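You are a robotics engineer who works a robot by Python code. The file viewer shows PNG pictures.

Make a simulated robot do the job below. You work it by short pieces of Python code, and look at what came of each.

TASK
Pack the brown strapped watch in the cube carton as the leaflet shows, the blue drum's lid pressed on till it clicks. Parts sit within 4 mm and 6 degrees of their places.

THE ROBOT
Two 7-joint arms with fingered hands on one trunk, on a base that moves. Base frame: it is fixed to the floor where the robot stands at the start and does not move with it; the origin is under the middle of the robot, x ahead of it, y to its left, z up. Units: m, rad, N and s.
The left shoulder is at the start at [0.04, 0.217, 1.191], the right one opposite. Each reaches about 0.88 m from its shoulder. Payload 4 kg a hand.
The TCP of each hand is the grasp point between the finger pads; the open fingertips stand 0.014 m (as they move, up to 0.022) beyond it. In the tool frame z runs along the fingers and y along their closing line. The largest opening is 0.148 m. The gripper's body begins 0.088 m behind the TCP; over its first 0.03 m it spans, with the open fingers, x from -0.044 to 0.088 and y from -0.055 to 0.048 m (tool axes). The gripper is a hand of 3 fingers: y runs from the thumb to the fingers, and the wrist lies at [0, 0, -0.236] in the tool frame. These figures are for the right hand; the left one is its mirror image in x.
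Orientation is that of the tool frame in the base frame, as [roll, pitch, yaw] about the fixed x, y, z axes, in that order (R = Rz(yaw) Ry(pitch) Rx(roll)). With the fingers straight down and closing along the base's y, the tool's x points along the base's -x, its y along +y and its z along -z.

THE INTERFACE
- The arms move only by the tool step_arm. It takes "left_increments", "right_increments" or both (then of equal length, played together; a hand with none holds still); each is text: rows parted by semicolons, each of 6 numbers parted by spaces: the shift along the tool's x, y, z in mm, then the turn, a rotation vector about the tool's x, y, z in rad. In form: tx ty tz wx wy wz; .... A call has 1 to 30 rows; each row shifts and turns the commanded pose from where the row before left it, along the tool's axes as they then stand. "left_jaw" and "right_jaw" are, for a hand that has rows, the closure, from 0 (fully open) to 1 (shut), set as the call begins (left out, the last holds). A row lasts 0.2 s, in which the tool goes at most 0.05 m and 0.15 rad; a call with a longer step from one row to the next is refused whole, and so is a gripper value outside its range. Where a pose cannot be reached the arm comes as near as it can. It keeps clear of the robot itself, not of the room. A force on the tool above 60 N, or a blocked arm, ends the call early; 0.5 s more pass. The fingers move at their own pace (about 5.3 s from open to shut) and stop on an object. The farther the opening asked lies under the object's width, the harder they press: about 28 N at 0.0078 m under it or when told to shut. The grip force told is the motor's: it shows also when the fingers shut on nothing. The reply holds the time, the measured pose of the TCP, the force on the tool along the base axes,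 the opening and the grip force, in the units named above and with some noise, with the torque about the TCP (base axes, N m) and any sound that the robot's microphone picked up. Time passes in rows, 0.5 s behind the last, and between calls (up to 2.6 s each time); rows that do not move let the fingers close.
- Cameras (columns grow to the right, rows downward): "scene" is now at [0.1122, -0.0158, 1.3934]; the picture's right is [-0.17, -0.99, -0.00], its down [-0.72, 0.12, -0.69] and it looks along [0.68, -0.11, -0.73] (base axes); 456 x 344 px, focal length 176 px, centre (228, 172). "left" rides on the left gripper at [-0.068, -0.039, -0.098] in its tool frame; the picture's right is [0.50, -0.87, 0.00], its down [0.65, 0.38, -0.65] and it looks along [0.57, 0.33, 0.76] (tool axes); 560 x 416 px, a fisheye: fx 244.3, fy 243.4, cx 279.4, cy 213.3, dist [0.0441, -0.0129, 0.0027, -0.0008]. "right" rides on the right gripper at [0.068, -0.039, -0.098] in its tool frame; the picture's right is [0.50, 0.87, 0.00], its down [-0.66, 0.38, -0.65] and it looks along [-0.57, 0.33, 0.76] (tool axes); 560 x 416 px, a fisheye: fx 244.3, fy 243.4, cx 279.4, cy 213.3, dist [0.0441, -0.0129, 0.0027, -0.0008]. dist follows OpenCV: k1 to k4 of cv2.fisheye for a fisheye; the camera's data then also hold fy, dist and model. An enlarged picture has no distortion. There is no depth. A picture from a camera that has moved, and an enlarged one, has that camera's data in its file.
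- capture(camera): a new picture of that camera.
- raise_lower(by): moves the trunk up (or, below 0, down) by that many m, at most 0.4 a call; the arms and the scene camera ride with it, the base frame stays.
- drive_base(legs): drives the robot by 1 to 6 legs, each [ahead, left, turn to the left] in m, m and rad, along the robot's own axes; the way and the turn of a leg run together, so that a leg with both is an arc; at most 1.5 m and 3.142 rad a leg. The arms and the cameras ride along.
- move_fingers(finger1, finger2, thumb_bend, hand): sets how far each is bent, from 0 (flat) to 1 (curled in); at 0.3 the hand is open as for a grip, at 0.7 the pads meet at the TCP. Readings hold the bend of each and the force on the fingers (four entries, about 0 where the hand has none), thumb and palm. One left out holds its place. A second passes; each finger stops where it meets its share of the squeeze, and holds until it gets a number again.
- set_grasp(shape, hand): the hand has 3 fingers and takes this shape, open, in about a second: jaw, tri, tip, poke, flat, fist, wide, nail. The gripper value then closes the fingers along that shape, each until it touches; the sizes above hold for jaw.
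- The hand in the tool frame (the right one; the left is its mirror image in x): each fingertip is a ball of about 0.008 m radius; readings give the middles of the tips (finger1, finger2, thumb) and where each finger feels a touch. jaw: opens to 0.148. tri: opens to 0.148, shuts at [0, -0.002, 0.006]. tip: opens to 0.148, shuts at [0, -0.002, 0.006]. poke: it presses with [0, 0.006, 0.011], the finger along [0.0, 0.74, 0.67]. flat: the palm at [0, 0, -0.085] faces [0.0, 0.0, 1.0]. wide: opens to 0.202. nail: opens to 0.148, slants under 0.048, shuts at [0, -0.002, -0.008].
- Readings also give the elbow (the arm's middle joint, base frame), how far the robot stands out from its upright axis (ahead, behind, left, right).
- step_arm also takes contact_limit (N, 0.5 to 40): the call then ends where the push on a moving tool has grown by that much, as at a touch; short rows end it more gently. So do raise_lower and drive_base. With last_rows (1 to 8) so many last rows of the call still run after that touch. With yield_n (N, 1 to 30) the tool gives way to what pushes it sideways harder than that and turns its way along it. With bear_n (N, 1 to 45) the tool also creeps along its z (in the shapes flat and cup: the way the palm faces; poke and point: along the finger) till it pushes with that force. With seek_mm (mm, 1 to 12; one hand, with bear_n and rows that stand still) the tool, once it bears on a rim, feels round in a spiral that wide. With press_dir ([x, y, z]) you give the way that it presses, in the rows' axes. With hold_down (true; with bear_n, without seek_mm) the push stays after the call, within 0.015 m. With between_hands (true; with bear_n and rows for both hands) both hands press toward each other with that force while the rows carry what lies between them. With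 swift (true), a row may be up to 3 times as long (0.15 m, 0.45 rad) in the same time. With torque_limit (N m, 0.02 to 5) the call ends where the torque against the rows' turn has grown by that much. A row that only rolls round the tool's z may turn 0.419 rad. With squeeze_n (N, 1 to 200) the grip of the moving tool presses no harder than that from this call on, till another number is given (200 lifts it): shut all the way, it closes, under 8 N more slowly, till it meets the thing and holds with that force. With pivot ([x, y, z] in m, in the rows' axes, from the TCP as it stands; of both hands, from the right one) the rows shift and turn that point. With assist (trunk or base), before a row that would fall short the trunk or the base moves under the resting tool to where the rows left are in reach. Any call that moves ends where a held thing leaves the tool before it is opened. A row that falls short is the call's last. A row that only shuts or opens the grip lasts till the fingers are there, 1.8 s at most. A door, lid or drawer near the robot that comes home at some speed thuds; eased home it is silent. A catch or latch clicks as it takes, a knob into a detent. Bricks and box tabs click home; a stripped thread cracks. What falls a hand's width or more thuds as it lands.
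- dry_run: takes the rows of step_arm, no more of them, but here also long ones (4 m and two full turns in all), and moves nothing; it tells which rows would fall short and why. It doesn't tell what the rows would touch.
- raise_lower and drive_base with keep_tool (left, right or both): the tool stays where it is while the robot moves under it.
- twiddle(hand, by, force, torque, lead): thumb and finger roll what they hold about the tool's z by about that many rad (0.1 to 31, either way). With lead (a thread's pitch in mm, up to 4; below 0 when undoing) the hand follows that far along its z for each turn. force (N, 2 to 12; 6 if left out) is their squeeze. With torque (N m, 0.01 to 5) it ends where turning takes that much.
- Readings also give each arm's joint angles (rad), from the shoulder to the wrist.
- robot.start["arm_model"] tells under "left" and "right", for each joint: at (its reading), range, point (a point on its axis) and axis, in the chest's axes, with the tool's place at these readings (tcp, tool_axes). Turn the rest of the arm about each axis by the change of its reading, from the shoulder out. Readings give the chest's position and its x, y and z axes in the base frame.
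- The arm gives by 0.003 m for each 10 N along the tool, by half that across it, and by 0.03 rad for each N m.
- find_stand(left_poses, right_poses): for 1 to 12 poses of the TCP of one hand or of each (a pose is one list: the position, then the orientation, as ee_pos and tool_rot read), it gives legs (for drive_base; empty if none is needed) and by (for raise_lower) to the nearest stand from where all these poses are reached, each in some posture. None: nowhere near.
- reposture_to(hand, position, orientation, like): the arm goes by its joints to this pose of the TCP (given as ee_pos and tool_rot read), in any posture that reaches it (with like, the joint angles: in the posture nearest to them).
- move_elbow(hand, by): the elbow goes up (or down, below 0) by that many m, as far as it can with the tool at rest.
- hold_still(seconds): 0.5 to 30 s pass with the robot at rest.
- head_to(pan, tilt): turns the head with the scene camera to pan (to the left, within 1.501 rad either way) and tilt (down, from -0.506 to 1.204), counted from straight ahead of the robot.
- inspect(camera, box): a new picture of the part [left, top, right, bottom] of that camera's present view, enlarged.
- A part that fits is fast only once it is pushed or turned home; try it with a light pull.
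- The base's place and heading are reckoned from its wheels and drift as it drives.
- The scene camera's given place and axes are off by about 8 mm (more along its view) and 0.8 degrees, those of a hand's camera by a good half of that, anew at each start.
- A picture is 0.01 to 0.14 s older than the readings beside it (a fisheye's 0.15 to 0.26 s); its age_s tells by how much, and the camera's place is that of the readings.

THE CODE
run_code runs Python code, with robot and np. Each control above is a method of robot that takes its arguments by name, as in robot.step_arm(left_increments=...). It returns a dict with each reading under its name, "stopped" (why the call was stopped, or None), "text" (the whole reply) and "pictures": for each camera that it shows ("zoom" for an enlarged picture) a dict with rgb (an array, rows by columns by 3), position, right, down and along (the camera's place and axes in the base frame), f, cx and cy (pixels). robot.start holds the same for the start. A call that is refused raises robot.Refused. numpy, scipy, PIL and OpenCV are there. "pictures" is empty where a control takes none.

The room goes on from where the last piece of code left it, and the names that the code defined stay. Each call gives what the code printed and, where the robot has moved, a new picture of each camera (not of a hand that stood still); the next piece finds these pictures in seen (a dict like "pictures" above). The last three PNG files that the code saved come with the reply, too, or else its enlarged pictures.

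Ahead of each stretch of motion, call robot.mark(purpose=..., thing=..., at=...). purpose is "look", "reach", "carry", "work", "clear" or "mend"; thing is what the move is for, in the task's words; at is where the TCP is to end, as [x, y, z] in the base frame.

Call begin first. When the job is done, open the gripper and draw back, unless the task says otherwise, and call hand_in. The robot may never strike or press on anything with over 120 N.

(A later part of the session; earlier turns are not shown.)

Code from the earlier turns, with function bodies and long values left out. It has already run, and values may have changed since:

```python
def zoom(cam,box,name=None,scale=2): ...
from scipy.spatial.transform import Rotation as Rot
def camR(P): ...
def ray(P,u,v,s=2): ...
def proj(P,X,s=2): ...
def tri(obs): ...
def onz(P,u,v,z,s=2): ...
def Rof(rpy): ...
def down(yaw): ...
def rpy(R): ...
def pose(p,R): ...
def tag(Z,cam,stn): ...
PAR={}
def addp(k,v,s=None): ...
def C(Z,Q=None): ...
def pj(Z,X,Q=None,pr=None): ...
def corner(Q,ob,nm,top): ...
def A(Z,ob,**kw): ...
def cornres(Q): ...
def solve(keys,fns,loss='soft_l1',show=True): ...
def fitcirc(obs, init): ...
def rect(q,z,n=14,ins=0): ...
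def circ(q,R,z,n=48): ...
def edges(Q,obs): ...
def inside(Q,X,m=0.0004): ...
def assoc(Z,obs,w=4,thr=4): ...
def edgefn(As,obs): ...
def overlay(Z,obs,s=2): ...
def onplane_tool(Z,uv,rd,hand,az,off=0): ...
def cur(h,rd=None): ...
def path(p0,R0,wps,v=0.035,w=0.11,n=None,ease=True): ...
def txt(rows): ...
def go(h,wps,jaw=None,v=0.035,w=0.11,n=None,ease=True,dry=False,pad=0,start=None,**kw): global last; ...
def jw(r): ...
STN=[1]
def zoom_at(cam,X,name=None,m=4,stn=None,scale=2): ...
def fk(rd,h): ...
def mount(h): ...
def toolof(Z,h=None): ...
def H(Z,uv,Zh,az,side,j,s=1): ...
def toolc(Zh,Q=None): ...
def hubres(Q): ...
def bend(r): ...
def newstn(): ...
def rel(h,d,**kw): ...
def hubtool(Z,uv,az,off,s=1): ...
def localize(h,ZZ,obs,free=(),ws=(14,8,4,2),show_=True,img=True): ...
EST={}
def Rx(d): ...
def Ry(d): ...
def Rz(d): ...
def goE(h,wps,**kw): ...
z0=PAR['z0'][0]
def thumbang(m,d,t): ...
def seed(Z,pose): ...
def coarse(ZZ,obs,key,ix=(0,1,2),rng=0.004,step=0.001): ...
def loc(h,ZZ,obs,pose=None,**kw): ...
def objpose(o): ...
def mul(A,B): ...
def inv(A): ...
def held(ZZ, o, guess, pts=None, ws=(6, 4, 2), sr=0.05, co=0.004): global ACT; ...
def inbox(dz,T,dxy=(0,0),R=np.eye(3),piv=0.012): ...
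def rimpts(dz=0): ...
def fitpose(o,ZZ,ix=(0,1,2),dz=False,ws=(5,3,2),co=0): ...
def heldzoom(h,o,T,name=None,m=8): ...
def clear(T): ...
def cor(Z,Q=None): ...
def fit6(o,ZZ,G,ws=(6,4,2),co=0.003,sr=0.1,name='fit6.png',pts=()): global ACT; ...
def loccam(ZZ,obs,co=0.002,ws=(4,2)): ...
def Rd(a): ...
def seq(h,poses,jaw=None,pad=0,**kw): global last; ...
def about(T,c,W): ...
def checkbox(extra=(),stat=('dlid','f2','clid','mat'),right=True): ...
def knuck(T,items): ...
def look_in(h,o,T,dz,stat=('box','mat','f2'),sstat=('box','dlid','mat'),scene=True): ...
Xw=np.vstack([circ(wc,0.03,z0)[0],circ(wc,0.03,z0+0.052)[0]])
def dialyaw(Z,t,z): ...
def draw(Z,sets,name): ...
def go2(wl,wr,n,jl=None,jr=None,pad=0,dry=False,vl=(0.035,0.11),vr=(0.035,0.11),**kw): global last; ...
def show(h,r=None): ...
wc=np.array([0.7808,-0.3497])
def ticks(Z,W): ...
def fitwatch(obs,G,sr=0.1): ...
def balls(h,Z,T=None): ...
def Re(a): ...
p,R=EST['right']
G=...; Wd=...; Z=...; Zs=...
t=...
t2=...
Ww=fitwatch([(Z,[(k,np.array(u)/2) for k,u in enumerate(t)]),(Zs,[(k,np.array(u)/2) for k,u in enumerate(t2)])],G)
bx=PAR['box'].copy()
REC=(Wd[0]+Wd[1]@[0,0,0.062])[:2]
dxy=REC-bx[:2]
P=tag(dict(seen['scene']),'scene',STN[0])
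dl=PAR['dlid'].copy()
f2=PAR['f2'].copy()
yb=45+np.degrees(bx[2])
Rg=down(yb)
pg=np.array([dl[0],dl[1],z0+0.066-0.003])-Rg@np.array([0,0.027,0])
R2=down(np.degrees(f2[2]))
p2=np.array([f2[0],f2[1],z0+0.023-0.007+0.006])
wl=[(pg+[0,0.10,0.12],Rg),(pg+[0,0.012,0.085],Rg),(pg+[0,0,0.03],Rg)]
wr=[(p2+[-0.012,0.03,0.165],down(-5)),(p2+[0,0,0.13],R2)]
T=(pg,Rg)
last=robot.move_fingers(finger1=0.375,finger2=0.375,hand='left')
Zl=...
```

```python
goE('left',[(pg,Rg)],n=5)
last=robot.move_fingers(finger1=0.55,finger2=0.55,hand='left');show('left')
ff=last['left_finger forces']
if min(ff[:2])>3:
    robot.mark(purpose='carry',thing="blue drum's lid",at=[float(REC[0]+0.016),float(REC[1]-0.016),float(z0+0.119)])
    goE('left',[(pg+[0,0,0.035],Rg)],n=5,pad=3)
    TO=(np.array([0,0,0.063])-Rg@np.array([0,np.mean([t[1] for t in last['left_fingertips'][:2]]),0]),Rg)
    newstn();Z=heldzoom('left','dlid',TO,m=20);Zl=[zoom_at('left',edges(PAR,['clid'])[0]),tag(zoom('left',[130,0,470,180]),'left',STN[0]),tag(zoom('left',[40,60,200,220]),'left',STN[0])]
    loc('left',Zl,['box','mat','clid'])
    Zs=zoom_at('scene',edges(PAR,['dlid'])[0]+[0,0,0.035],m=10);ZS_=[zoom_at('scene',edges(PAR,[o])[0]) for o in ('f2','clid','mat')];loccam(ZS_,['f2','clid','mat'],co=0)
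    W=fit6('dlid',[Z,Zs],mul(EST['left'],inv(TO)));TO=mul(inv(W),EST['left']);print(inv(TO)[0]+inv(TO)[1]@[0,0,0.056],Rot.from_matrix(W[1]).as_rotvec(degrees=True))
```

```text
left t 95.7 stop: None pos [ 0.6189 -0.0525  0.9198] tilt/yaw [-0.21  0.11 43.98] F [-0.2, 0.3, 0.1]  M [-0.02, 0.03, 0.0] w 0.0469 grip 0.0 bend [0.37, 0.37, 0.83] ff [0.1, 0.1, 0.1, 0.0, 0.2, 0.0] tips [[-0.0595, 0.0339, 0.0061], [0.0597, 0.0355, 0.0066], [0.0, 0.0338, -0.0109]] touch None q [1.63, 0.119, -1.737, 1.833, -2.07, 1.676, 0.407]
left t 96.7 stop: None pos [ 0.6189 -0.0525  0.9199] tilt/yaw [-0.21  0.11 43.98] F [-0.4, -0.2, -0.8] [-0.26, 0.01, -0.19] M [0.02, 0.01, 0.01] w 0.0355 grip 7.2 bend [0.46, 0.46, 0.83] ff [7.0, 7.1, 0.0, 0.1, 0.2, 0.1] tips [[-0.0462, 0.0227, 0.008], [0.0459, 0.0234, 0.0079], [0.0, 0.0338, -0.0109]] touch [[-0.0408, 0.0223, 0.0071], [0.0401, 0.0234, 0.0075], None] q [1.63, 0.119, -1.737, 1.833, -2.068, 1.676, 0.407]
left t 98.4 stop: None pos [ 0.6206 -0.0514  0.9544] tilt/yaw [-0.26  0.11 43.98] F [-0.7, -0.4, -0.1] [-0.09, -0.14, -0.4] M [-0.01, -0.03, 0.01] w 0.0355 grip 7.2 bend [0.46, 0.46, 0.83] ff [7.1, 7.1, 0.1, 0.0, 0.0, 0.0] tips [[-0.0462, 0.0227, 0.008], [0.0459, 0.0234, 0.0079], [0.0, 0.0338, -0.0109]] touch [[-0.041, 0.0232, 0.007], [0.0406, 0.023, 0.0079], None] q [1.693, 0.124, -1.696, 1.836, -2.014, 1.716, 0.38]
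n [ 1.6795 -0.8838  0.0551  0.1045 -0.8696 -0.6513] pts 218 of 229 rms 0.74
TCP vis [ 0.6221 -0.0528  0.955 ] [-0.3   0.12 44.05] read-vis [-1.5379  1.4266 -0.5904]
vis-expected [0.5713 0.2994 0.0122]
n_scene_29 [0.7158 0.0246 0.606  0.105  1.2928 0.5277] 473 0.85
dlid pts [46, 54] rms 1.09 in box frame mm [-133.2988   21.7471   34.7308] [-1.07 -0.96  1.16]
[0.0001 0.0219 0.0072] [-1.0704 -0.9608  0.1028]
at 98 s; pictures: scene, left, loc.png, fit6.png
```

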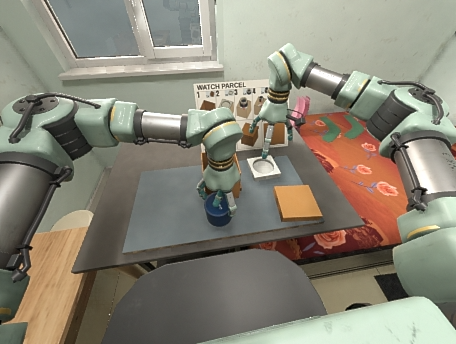

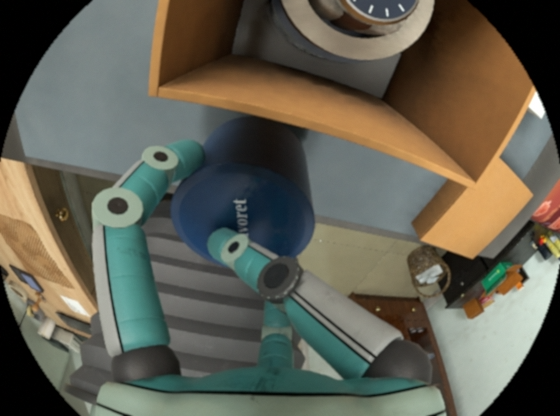

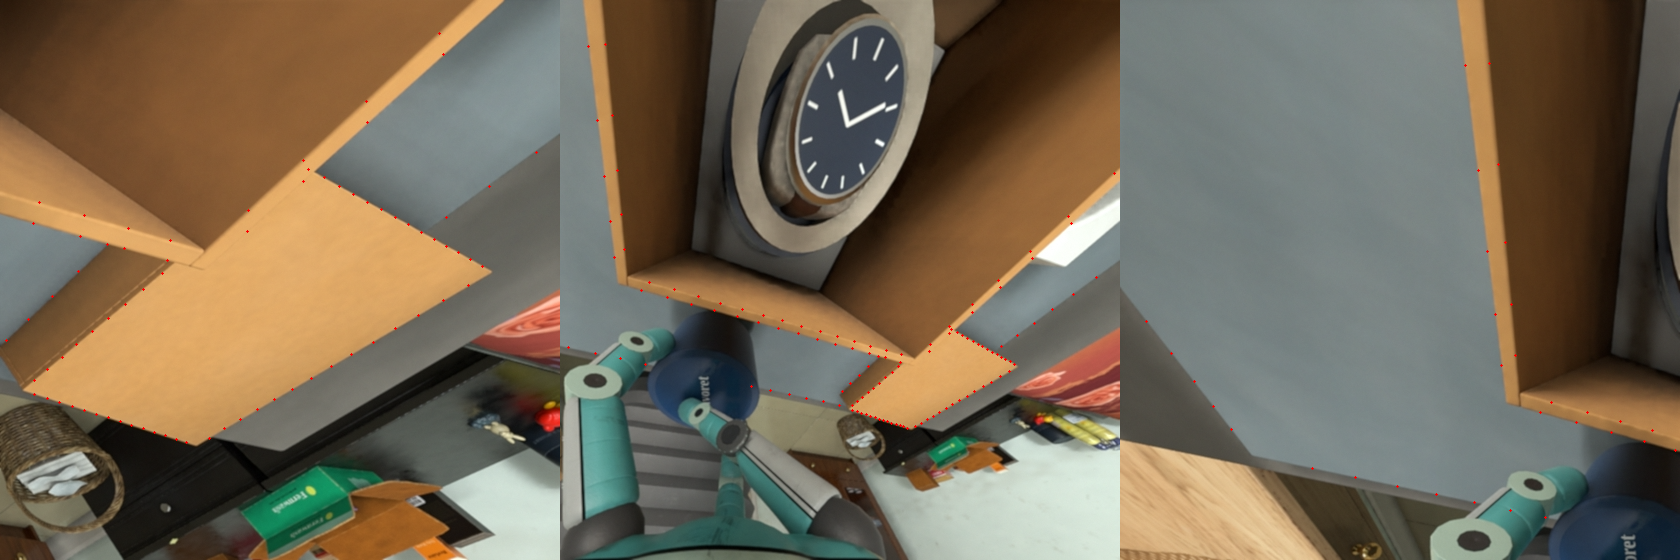

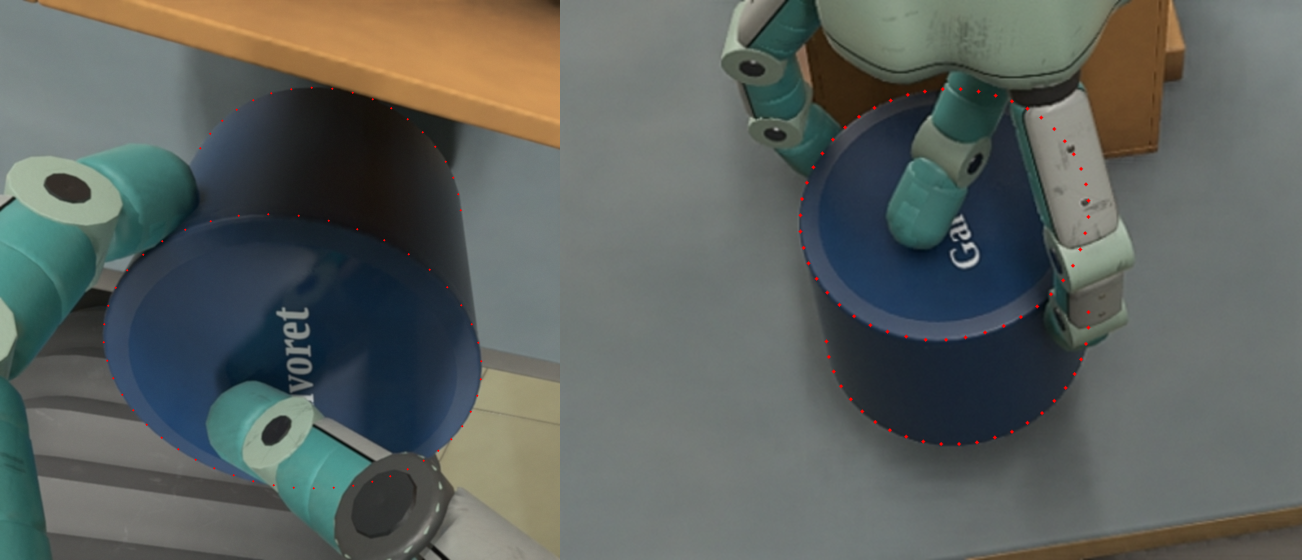

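```python
W=(W[0],W[1]@Rz(np.degrees(bx[2])));TO=mul(inv(W),EST['left']);p,R=EST['left']
wp=[(p+[0,0,0.095],R),inbox(0.168,TO,(-0.105,0.016)),inbox(0.166,TO,dxy+[-0.015,0.002]),inbox(0.135,TO,dxy),inbox(0.083,TO,dxy)]
goE('left',wp,v=0.024,dry=True)
goE('left',wp,v=0.021,pad=4)
PAR['dlid'][:2]=REC;PAR['dz_dlid'][0]=0.083
W,Z,Zs=look_in('left','dlid',TO,0.083,stat=('box','mat','clid'),sstat=('box','clid','mat'));print((W[0][:2]-REC)*1000)
```

```text
15 every row is in reach
left fingertips at the last pose, as now bent (base frame): [[0.772, -0.03, 0.995], [0.705, -0.094, 0.995], [0.731, -0.054, 1.014]]
left t 102.7 stop: None pos [ 0.7534 -0.0781  1.0018] tilt/yaw [ 1.29 -0.17 43.92] F [-0.3, 1.1, 0.0] [-0.05, -0.42, -0.35] M [0.05, -0.02, 0.0] w 0.0355 grip 7.6 bend [0.46, 0.46, 0.83] ff [7.1, 7.0, 0.0, 0.0, 0.1, 0.1] tips [[-0.0462, 0.0227, 0.008], [0.0459, 0.0234, 0.0079], [0.0, 0.0338, -0.0109]] touch [[-0.0408, 0.0238, 0.0064], [0.041, 0.0234, 0.0078], None] q [1.782, -0.059, -1.768, 1.127, -1.854, 1.806, -0.209]
n [ 2.6003 -0.998  -1.1075 -0.2728  0.2161  1.8711] pts 212 of 242 rms 0.66
TCP vis [ 0.7555 -0.0798  1.0013] [ 1.33 -0.14 44.04] read-vis [-2.1308  1.7227  0.5307]
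vis-expected [-0.8051 -0.9133 -1.4575]
n_scene_30 [ 0.4987  0.4921  0.0736 -0.4814  0.2805 -0.3655] 531 0.56
dlid pts [51, 40] rms 1.0 in box frame mm [-0.1683 -1.3091 81.7845] [ 0.31 -0.16  0.08]
[-0.483  -0.6136]
at 103 s; pictures: scene, left, loc.png, fit6.png
```

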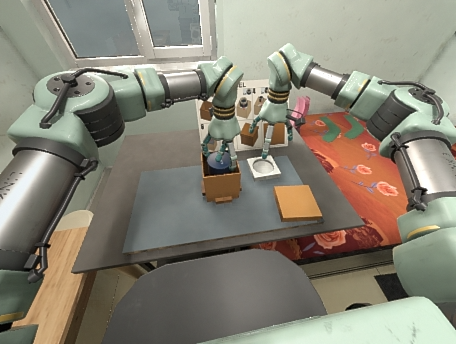

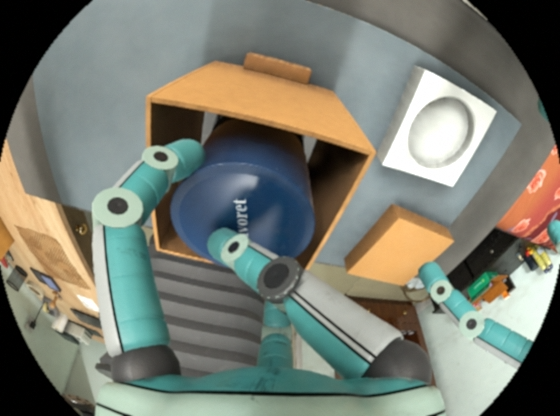

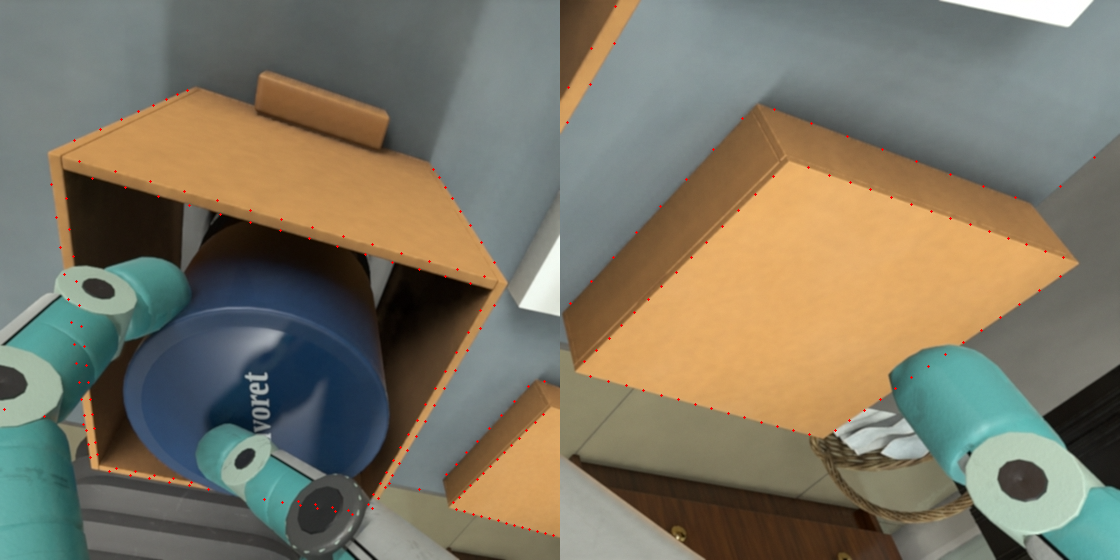

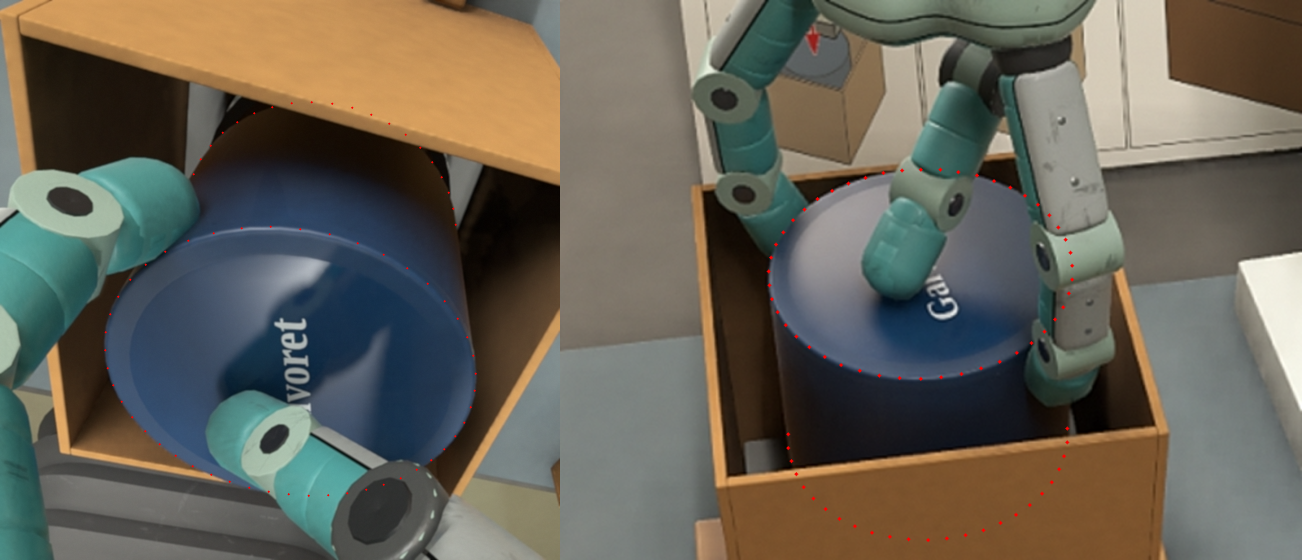

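```python
TO=mul(inv(W),EST['left'])
seq('left',[inbox(z,TO,dxy) for z in (0.080,0.0785,0.077,0.0755,0.074,0.072,0.070,0.0675,0.065,0.0625,0.060,0.058,0.0565,0.0555)],contact_limit=4,pad=2)
W,Z,Zs=look_in('left','dlid',TO,0.06,stat=('box','mat','clid'),sstat=('box','clid','mat'));print((W[0][:2]-REC)*1000,(W[0]+W[1]@[0,0,0.0659]-[*REC,z0])*1000)
```

```text
left t 106.1 stop: None pos [ 0.7558 -0.0783  0.9769] tilt/yaw [ 1.58  0.57 43.98] F [0.3, -0.3, 0.4] [0.03, 0.08, 0.36] M [0.03, -0.02, -0.02] w 0.0358 grip 7.1 bend [0.46, 0.46, 0.83] ff [7.2, 7.1, 0.0, 0.0, 0.0, 0.0] tips [[-0.0462, 0.0227, 0.008], [0.0459, 0.0234, 0.0079], [0.0, 0.0338, -0.0109]] touch [[-0.0413, 0.0233, 0.0071], [0.04, 0.0237, 0.0072], None] q [1.737, -0.058, -1.778, 1.122, -1.864, 1.772, -0.199]
n [ 3.285   0.1258 -0.7993 -2.6463  0.3092 -1.1611] pts 223 of 261 rms 0.67
TCP vis [ 0.7572 -0.0789  0.9766] [ 1.5   0.56 44.02] read-vis [-1.3694  0.5825  0.2736]
vis-expected [0.9954 0.0152 1.6011]
n_scene_31 [ 0.6057  0.5622  0.0184 -0.5656  0.3006 -0.4256] 561 0.54
dlid pts [39, 34] rms 1.03 in box frame mm [ 0.3839 -1.0377 57.2141] [-0.41  0.49  0.06]
[ 0.0741 -0.3524] [  0.6462   0.1104 123.11  ]
at 106 s; pictures: scene, left, loc.png, fit6.png
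```

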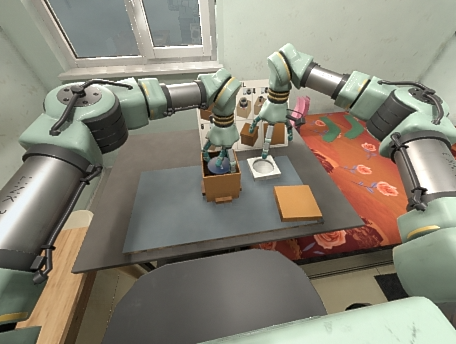

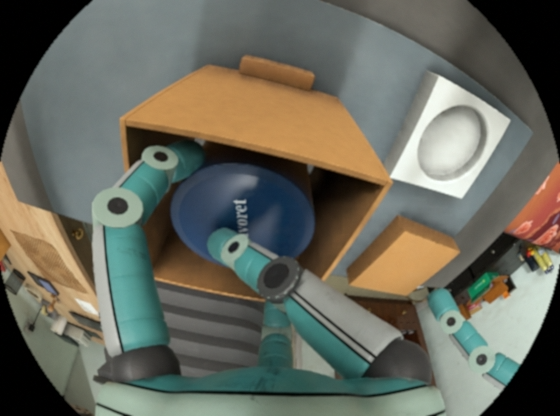

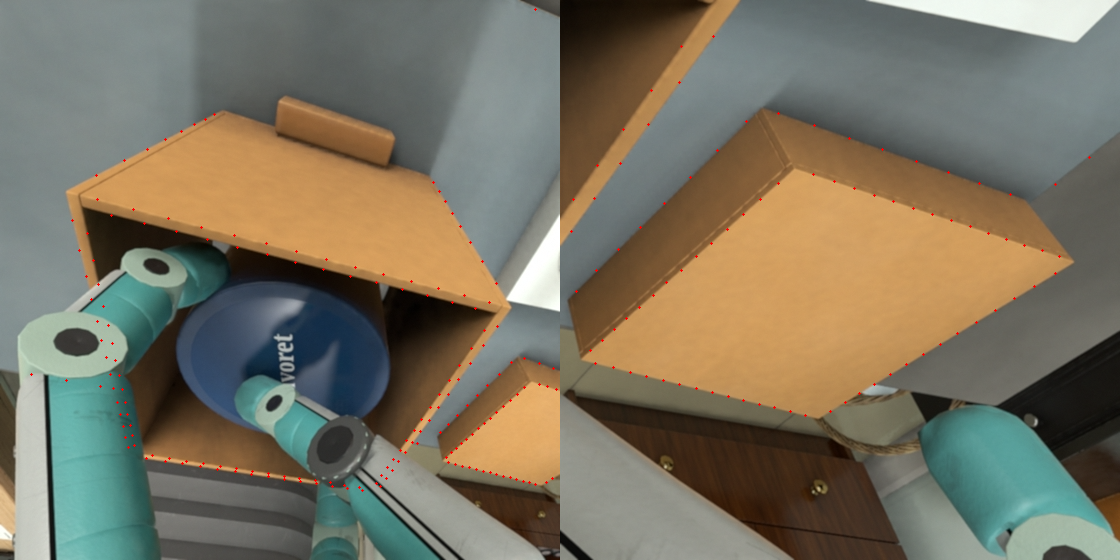

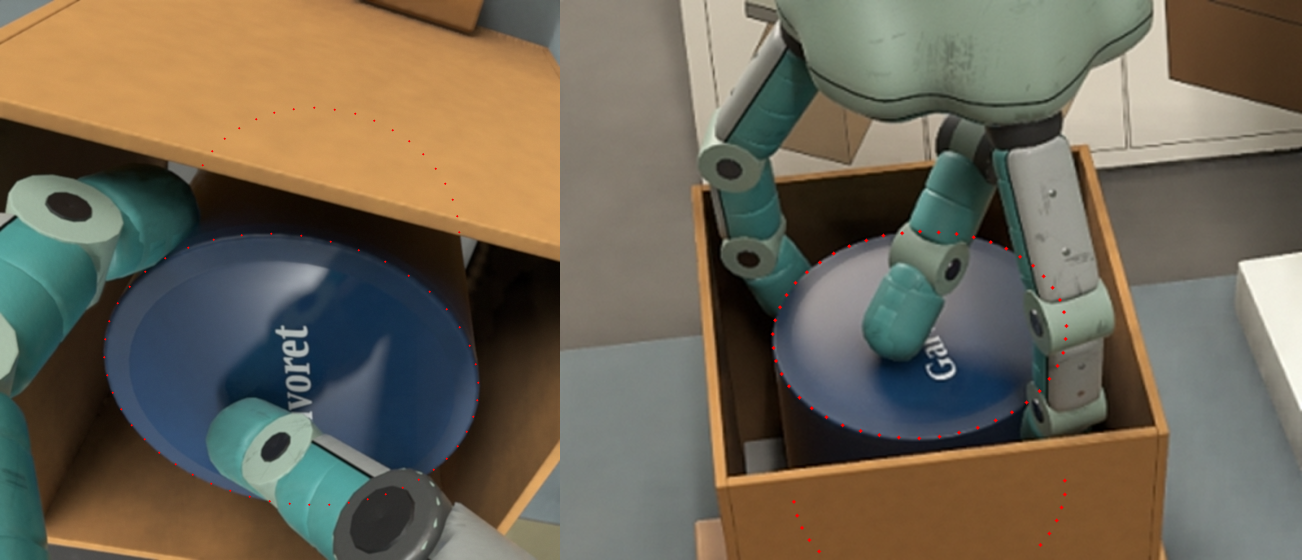

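```python
p,R=EST['left'];robot.mark(purpose='work',thing="blue drum's lid",at=[float(p[0]),float(p[1]),float(p[2]-0.004)])
PRESS0=(p.copy(),R.copy())
seq('left',[(p-[0,0,d],R) for d in np.linspace(0.0013,0.009,7)],contact_limit=20,pad=2)
W,Z,Zs=look_in('left','dlid',mul(inv(W),EST['left']),0.056,stat=('box','mat','clid'),sstat=('box','clid','mat'));print((W[0][:2]-REC)*1000,(W[0]+W[1]@[0,0,0.0659]-[*REC,z0])*1000)
```

```text
left t 108.1 stop: None pos [ 0.7552 -0.0781  0.9731] tilt/yaw [ 1.92  0.34 44.09] F [-0.2, -0.6, 13.0] [0.47, 0.03, 12.94] M [0.23, 0.22, 0.02] w 0.0365 grip 9.7 bend [0.46, 0.46, 0.84] ff [7.6, 7.7, 0.0, 0.1, 3.7, 0.1] tips [[-0.0455, 0.0223, 0.007], [0.0459, 0.0234, 0.0079], [-0.0003, 0.0349, -0.012]] touch [[-0.0403, 0.0234, 0.0072], [0.0407, 0.0224, 0.0078], [-0.0017, 0.0369, -0.0036]] q [1.73, -0.065, -1.784, 1.108, -1.862, 1.773, -0.206]
   heard snap
n [ 2.0629 -0.2888 -0.1814  0.0274 -0.6367 -1.0327] pts 226 of 264 rms 0.65
TCP vis [ 0.7565 -0.0789  0.9732] [ 1.83  0.47 44.11] read-vis [-1.2938  0.8064 -0.0801]
vis-expected [-0.6756 -0.0239  5.5537]
n_scene_32 [ 0.7067  0.4224  0.208  -0.1764  0.4704 -0.6173] 571 0.54
dlid pts [8, 34] rms 0.96 in box frame mm [-4.1232 -0.1264 59.2098] [0.24 0.56 0.15]
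[-4.4156  0.6414] [ -3.7776   0.3588 125.1061]
at 108 s; pictures: scene, left, loc.png, fit6.png
```

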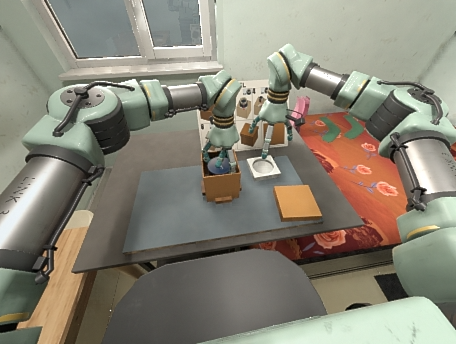

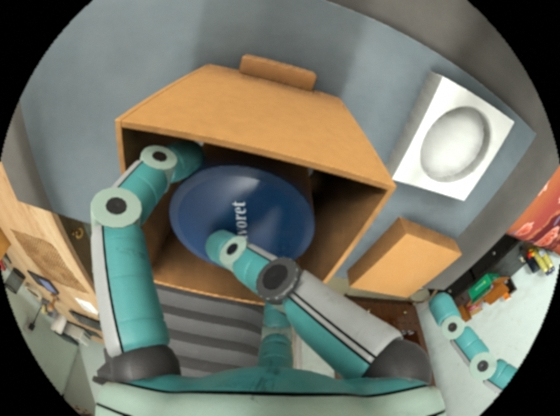

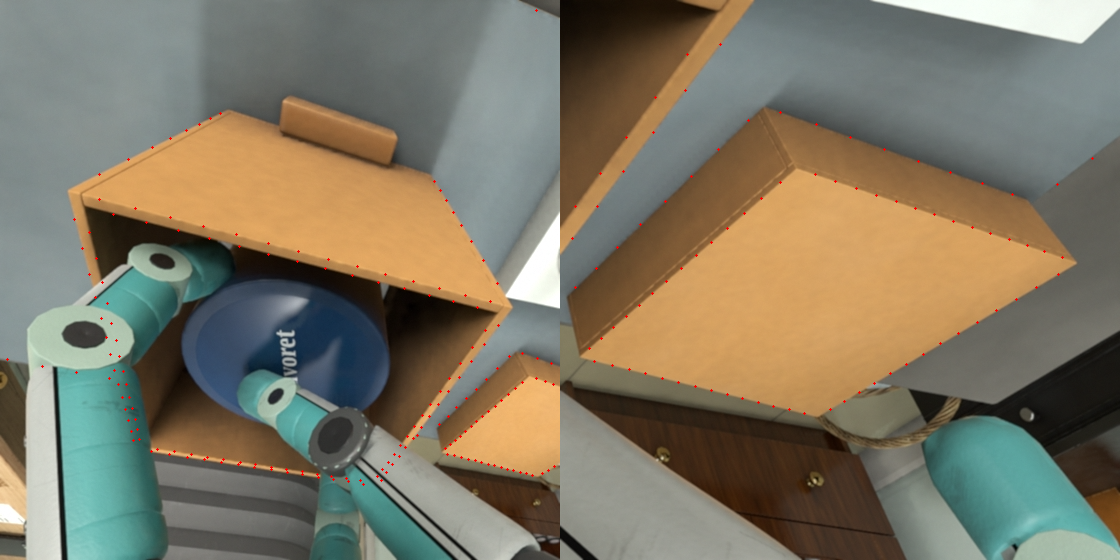

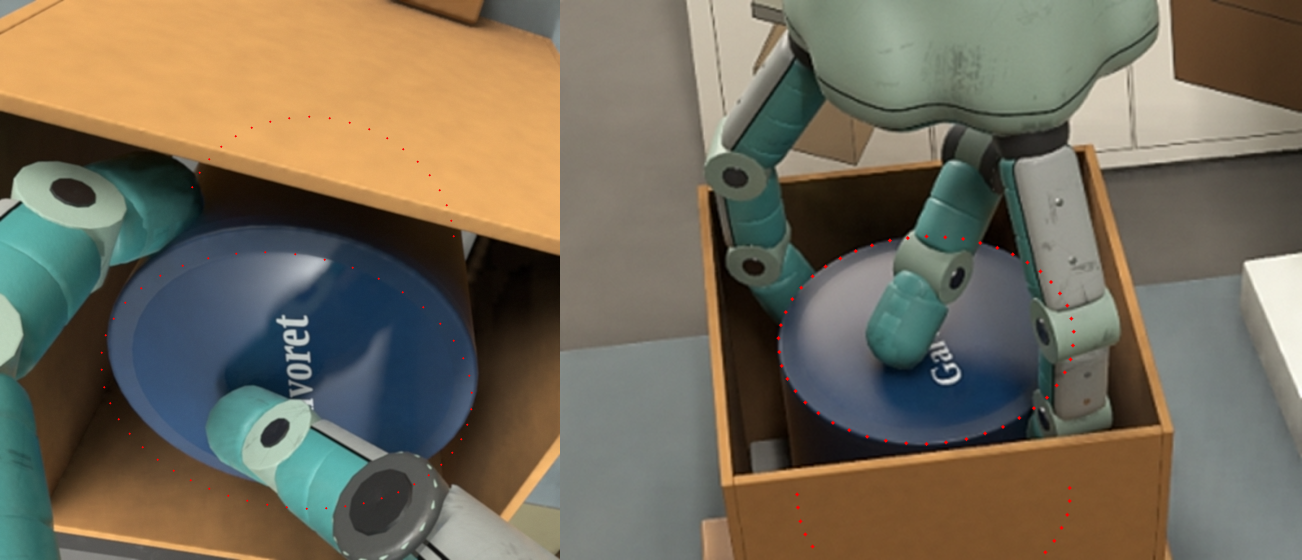

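```python
W=fit6('dlid',[Z,Zs],(np.array([*REC,z0+0.0556]),np.eye(3)),co=0.001,sr=0.004);print((W[0]+W[1]@[0,0,0.0659]-[*REC,z0])*1000)
p,R=PRESS0;EST['left']=(p-[0,0,0.009],R)
seq('left',[(p+[0,0,d],R) for d in (-0.006,-0.003,0,0.002)],pad=4)
W,Z,Zs=look_in('left','dlid',mul(inv((np.array([*REC,z0+0.0595]),np.eye(3))),EST['left']),0.06,stat=('box','mat','clid'),sstat=('box','clid','mat'));print((W[0]+W[1]@[0,0,0.0659]-[*REC,z0])*1000)
```

```text
dlid pts [39, 32] rms 0.89 in box frame mm [ 0.2634 -0.6049 55.6034] [-0.14  0.03  1.05]
[ -0.0016   0.2463 121.5031]
left t 109.8 stop: None pos [ 0.7546 -0.0779  0.9777] tilt/yaw [ 1.52  0.52 44.04] F [1.3, 0.4, -1.2] [-0.18, -0.06, -1.48] M [-0.06, -0.01, -0.02] w 0.0358 grip 7.7 bend [0.46, 0.46, 0.83] ff [7.2, 7.3, 0.0, 0.0, 0.1, 0.1] tips [[-0.0455, 0.0223, 0.007], [0.0459, 0.0234, 0.0079], [0.0007, 0.0334, -0.0106]] touch [[-0.041, 0.0231, 0.0076], [0.0405, 0.0233, 0.0076], None] q [1.738, -0.056, -1.777, 1.127, -1.861, 1.77, -0.197]
n [ 2.2947 -1.0789  0.8504 -1.4092 -0.5371  0.3452] pts 226 of 263 rms 0.64
TCP vis [ 0.7566 -0.0788  0.9775] [ 1.44  0.58 43.99] read-vis [-2.0061  0.9426  0.2356]
vis-expected [-0.5634  0.04   -1.162 ]
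n_scene_33 [ 0.5696  0.5002 -0.0043 -0.4942  0.3548 -0.4165] 563 0.55
dlid pts [39, 34] rms 0.85 in box frame mm [ 0.5342 -0.655  58.2965] [-0.13  0.2   1.02]
[  0.4608   0.1797 124.1959]
at 110 s; pictures: scene, left, loc.png, fit6.png
```

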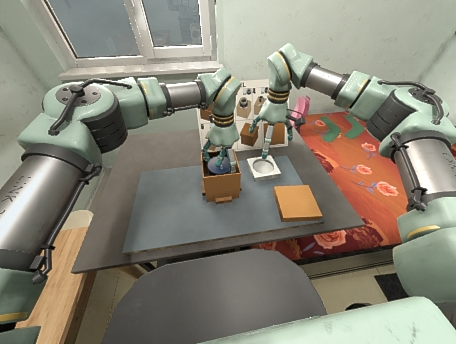

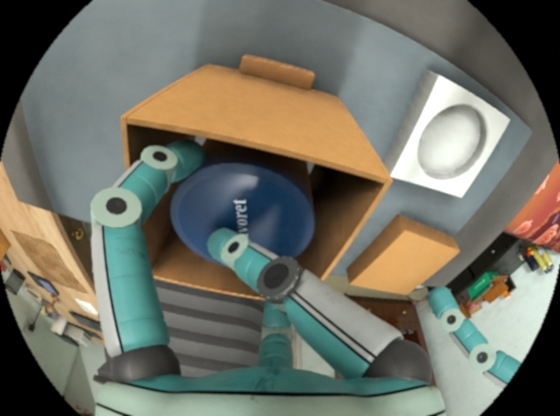

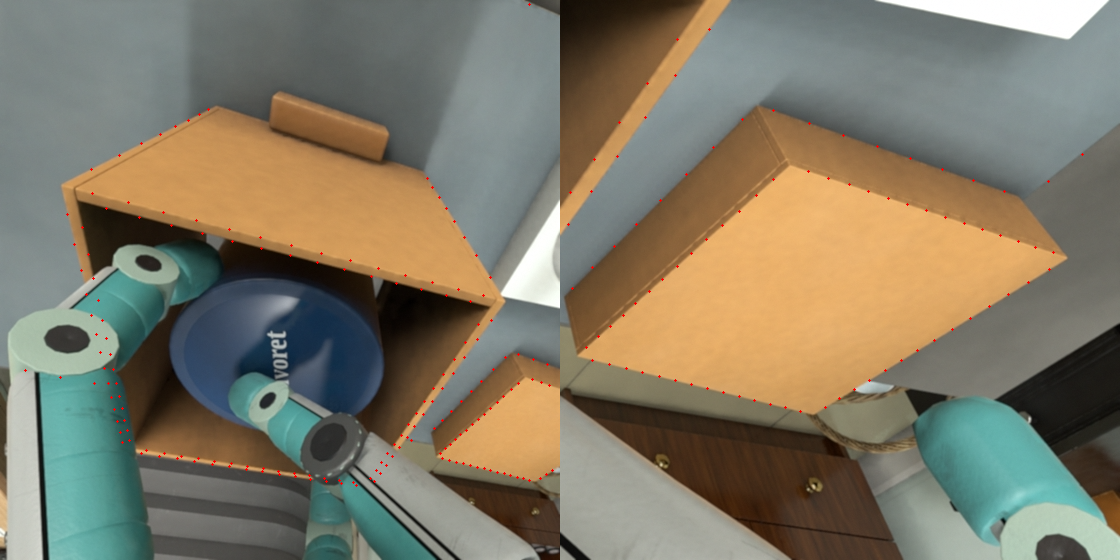

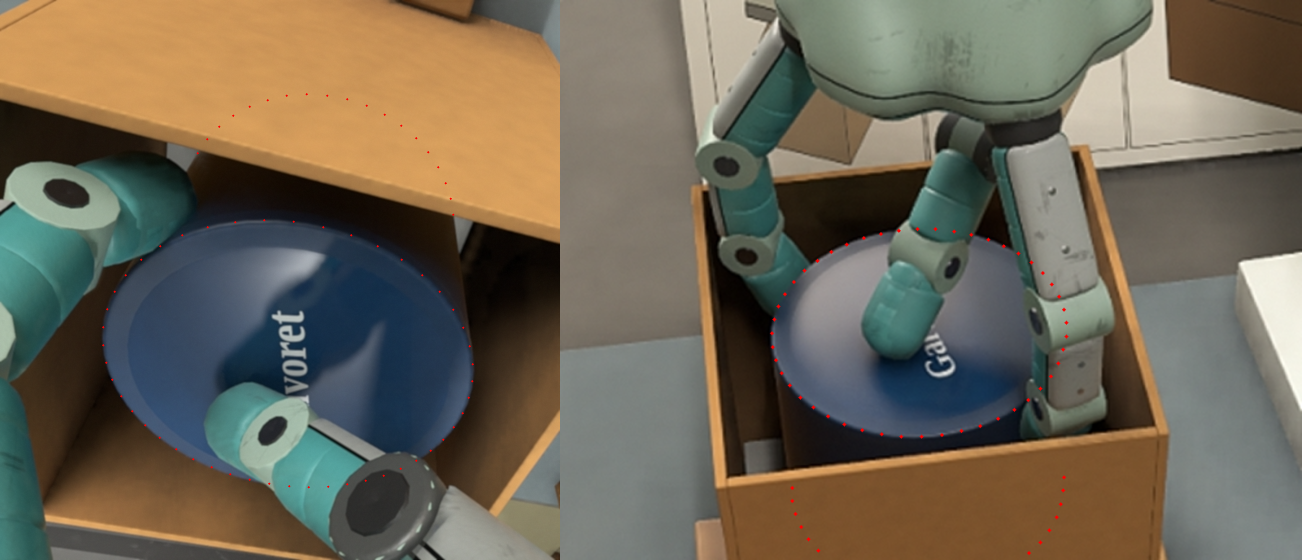

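```python
p,R=EST['left']
seq('left',[(p+[-0.0002,0,-0.0017],R),(p+[-0.0004,0,-0.0033],R)])
robot.mark(purpose='clear',thing="blue drum's lid",at=[0.735,-0.05,1.05])
last=robot.move_fingers(finger1=0.432,finger2=0.432,hand='left');show('left')
p,R=EST['left']
if max(last['left_finger forces'])<2.5:
    newstn();Zr=[zoom_at('right',edges(PAR,[o])[0]) for o in('f2','box')]+[tag(zoom('right',[100,0,420,220]),'right',STN[0])];loc('right',Zr,['f2','box','mat','clid'],img=False)
    go2([(p+[0.001,-0.001,0.04],R),(p+[-0.012,0.016,0.075],down(yb))],[(p2+[0,0,0.035],R2)],8,pad=3)
    newstn();PAR['dz_dlid'][0]=0.0556;Zl=[zoom_at('left',np.vstack([rimpts(),rimpts(-0.135)]),'a.png'),zoom_at('left',edges(PAR,['clid'])[0])]
    loc('left',Zl,['box','clid','mat'],img=False);L=checkbox([Zl[0]],stat=('clid','mat'),right=False)
    Zs=zoom_at('scene',rimpts());Wl=fit6('dlid',[Zl[0],Zs],objpose('dlid'),co=0.002,sr=0.005);print((Wl[0]+Wl[1]@[0,0,0.0659]-[*PAR['box'][:2],z0])*1000)
    Zr=[zoom_at('right',edges(PAR,[o])[0]) for o in('f2','box')]+[tag(zoom('right',[100,0,420,220]),'right',STN[0])];loc('right',Zr,['f2','box','mat','clid'])
```

```text
left t 111.1 stop: None pos [ 0.7548 -0.0773  0.9751] tilt/yaw [ 1.58  0.34 43.98] F [0.7, -1.1, 2.2]  M [0.06, -0.02, -0.04] w 0.0362 grip 7.9 bend [0.46, 0.46, 0.83] ff [7.5, 7.0, 0.0, 0.0, 1.5, 0.1] tips [[-0.0455, 0.0223, 0.007], [0.0459, 0.0234, 0.0079], [0.0007, 0.0334, -0.0106]] touch [[-0.0413, 0.0226, 0.0073], [0.0411, 0.023, 0.0081], [-0.003, 0.0355, -0.002]] q [1.735, -0.054, -1.78, 1.133, -1.864, 1.766, -0.19]
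left t 112.4 stop: None pos [ 0.7544 -0.0762  0.9759] tilt/yaw [ 1.58  0.46 43.98] F [-0.6, 0.4, 0.6] [1.07, -0.88, 1.81] M [0.03, 0.04, 0.01] w 0.0389 grip 0.5 bend [0.45, 0.44, 0.84] ff [0.0, 0.0, 0.1, 0.0, 1.0, 0.0] tips [[-0.0501, 0.0246, 0.0073], [0.05, 0.0245, 0.0079], [-0.0005, 0.0333, -0.012]] touch [None, None, [-0.003, 0.0354, -0.0027]] q [1.733, -0.054, -1.78, 1.133, -1.862, 1.766, -0.19]
n [ 3.1426  1.4197  0.0168 -0.7248  6.4178 -0.6407] pts 419 of 575 rms 1.17
TCP vis [ 0.8036 -0.2472  1.0096] [-0.04 -0.2   2.06] read-vis [-3.4341 -0.2898  0.6655]
vis-expected [0.662  0.6978 0.6562]
left t 114.7 stop: None pos [ 0.7424 -0.0626  1.0498] tilt/yaw [-0.03  0.   43.52] F [0.5, 0.2, 0.1] [0.04, 0.72, 0.17] M [-0.02, 0.01, 0.0] w 0.0386 grip 0.0 bend [0.43, 0.43, 0.83] ff [0.0, 0.1, 0.0, 0.1, 0.1, 0.0] tips [[-0.0506, 0.0292, 0.0059], [0.0509, 0.0289, 0.0063], [0.0001, 0.0336, -0.011]] touch None q [1.857, 0.019, -1.712, 1.246, -1.852, 1.862, -0.195]
right t 114.7 stop: None pos [ 0.8009 -0.2478  0.9146] tilt/yaw [ 0.09 -0.23  2.44] F [-0.1, 0.1, 0.4] [-0.03, -0.02, -0.02] M [0.01, -0.02, 0.0] w 0.1468 grip 0.1 bend [0.3, 0.3, 0.3] ff [0.1, 0.0, 0.1, 0.1, 0.0, 0.0] tips [[0.0713, 0.0405, 0.0056], [-0.0705, 0.0406, 0.0061], [0.0008, -0.082, 0.0053]] touch None q [1.456, 0.621, -1.477, 1.36, -2.29, 1.909, 1.639]
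n [ 3.8084 -1.431  -0.2594 -1.0574 -0.5976 -0.961 ] pts 240 of 242 rms 0.8
TCP vis [ 0.7438 -0.0626  1.0487] [ 0.1   0.08 43.51] read-vis [-1.3601  0.0204  1.0945]
vis-expected [-0.446   0.2222 -0.459 ]
n_scene_35 [ 0.4046  0.5178  0.0074 -0.3323 -0.0529 -0.8485] 214 0.42
box [ 0.7406 -0.0625 -0.0223  0.1178  0.1179  0.1348  0.0029] [0.] pts 245 rms 0.69
dlid pts [55, 42] rms 0.96 in box frame mm [-0.177  -0.0996 55.7334] [0.16 0.01 1.28]
[ -0.1625  -0.2796 121.6331]
n [ 2.5751  0.4061  0.4071  0.6718  1.5272 -1.2604] pts 542 of 618 rms 1.15
TCP vis [ 0.803  -0.2489  0.9139] [ 0.06 -0.27  2.4 ] read-vis [-2.1274  1.0604  0.729 ]
vis-expected [ 0.0553 -0.9525 -0.1073]
at 115 s; pictures: scene, right, left, a.png, fit6.png, loc.png
```

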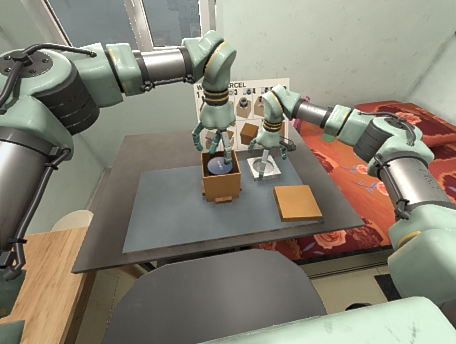

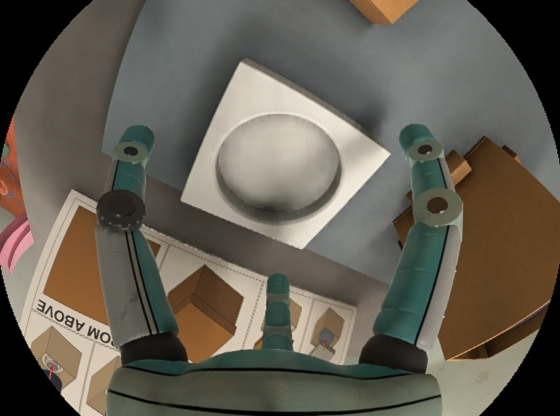

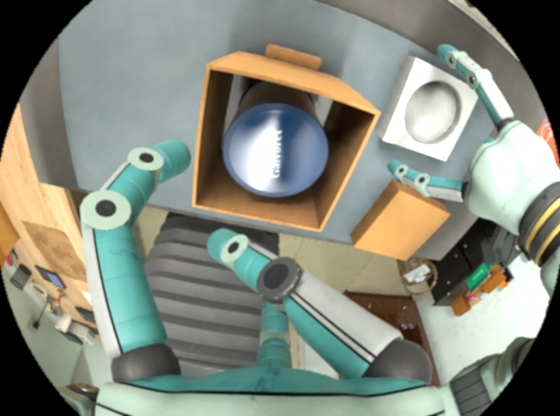

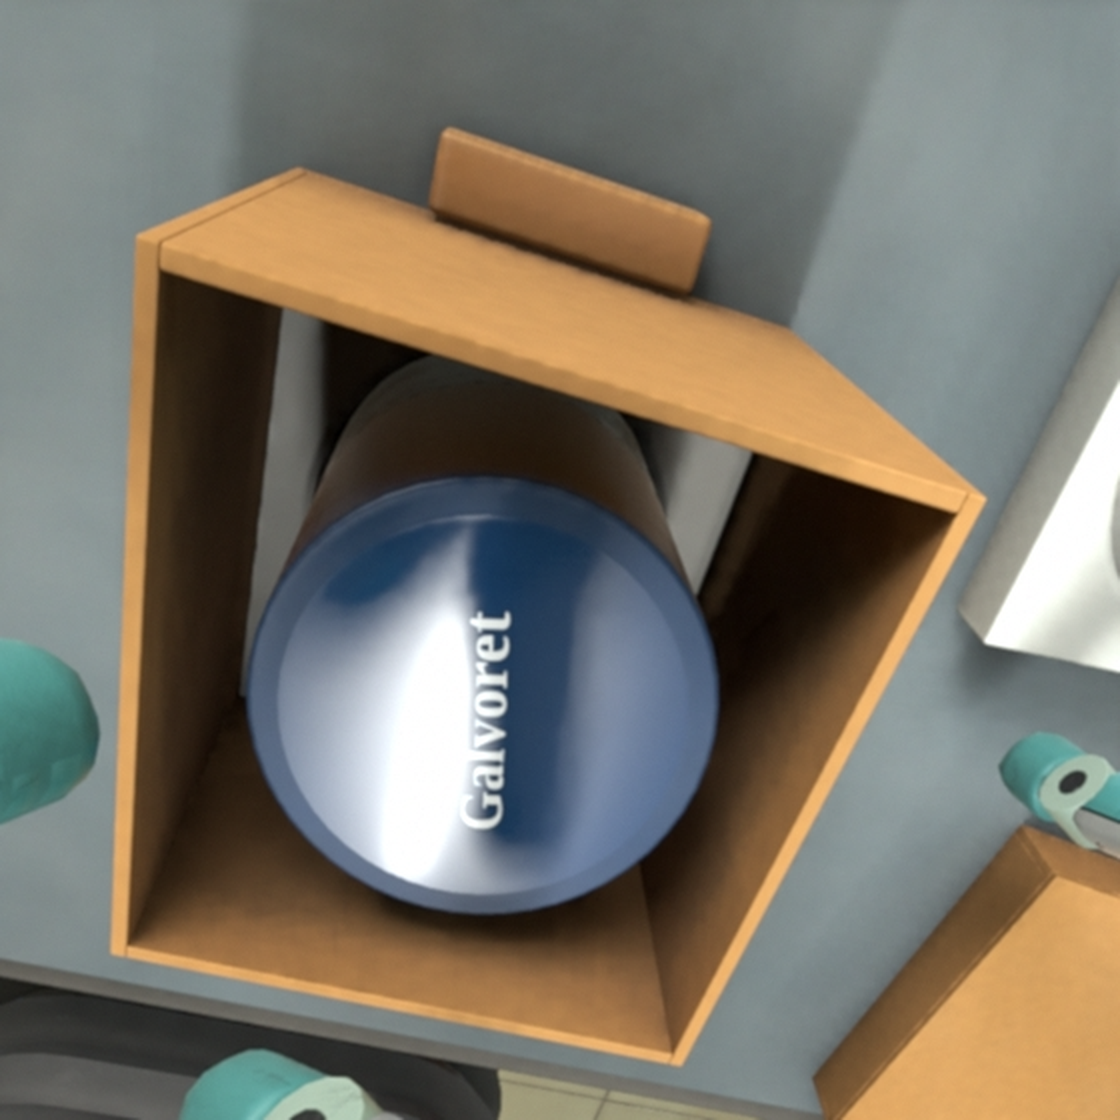

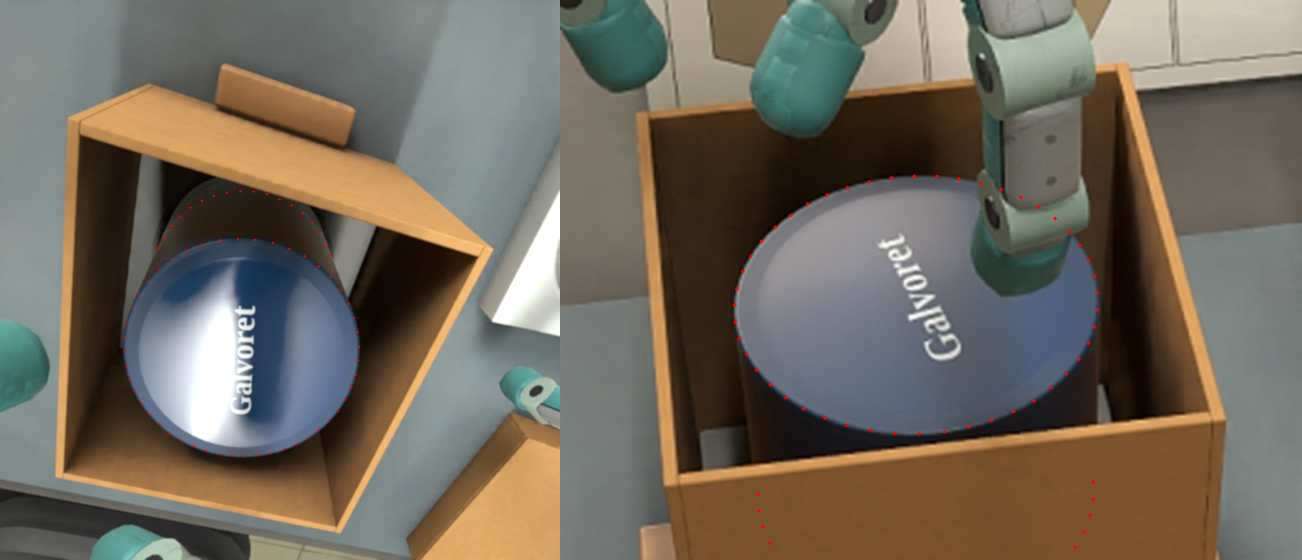

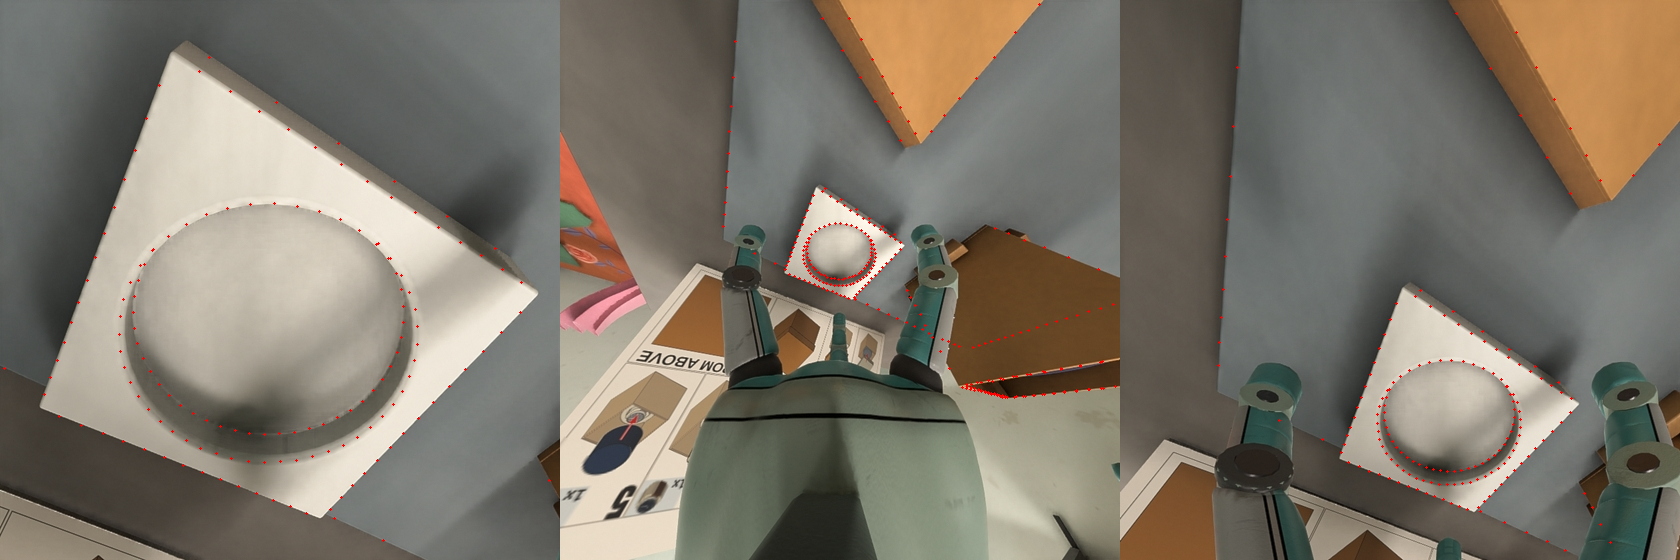

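```python
bx=PAR['box'].copy();REC=(Wl[0]+Wl[1]@[0,0,0.0659])[:2];PAR['dlid'][:2]=REC;PAR['drum'][:2]=REC
p2=np.array([f2[0],f2[1],z0+0.023-0.008+0.0065])+R2@np.array([0,0.003,0])
robot.mark(purpose='reach',thing='upper foam insert',at=[float(a) for a in p2])
last=robot.set_grasp(shape='jaw',hand='left')
goE('right',[(p2,R2)],n=6)
last=robot.step_arm(right_increments='0 0 0 0 0 0',right_jaw=0.6,squeeze_n=8);show('right')
newstn();TO=mul(inv(objpose('f2')),EST['right']);Z=heldzoom('right','f2',TO,m=25);TO=held([Z],'f2',TO);print(TO[0]+np.array(last['right_fingertips'])@TO[1].T)
```

```text
right t 117.4 stop: None pos [ 0.8    -0.2433  0.8786] tilt/yaw [ 0.09 -0.23  2.44] F [-0.7, -0.9, -0.2]  M [0.0, -0.01, 0.02] w 0.1468 grip 0.1 bend [0.3, 0.3, 0.3] ff [0.0, 0.0, 0.0, 0.0, 0.1, 0.0] tips [[0.0713, 0.0405, 0.0056], [-0.0705, 0.0406, 0.0061], [0.0008, -0.082, 0.0053]] touch None q [1.386, 0.604, -1.471, 1.337, -2.306, 1.845, 1.667]
right t 118.8 stop: stopped in row 1 (right hand): the held thing left the tool; the commanded pose is now the measured one pos [ 0.8011 -0.2417  0.8778] tilt/yaw [ 0.09 -0.23  2.44] F [-0.5, 1.1, 0.4] [0.04, 0.12, 0.07] M [-0.02, -0.01, 0.05] w 0.1218 grip 8.1 bend [0.38, 0.38, 0.36] ff [7.4, 7.2, 0.0, 0.0, 2.7, 0.0] tips [[0.0596, 0.0316, 0.0059], [-0.0602, 0.032, 0.006], [0.0002, -0.0677, 0.0071]] touch [[0.053, 0.0311, 0.006], [-0.0548, 0.0319, 0.0055], [0.0008, -0.062, 0.0054]] q [1.388, 0.604, -1.471, 1.34, -2.307, 1.847, 1.669]
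held: pts 126 rms 1.3 [0.0008 0.007  0.0203] [ 0.88 -0.05  0.12]
[[-0.0589  0.0385  0.0148]
 [ 0.0609  0.0392  0.0148]
 [ 0.0007 -0.0606  0.0121]]
at 119 s; pictures: scene, right, left, held.png
```

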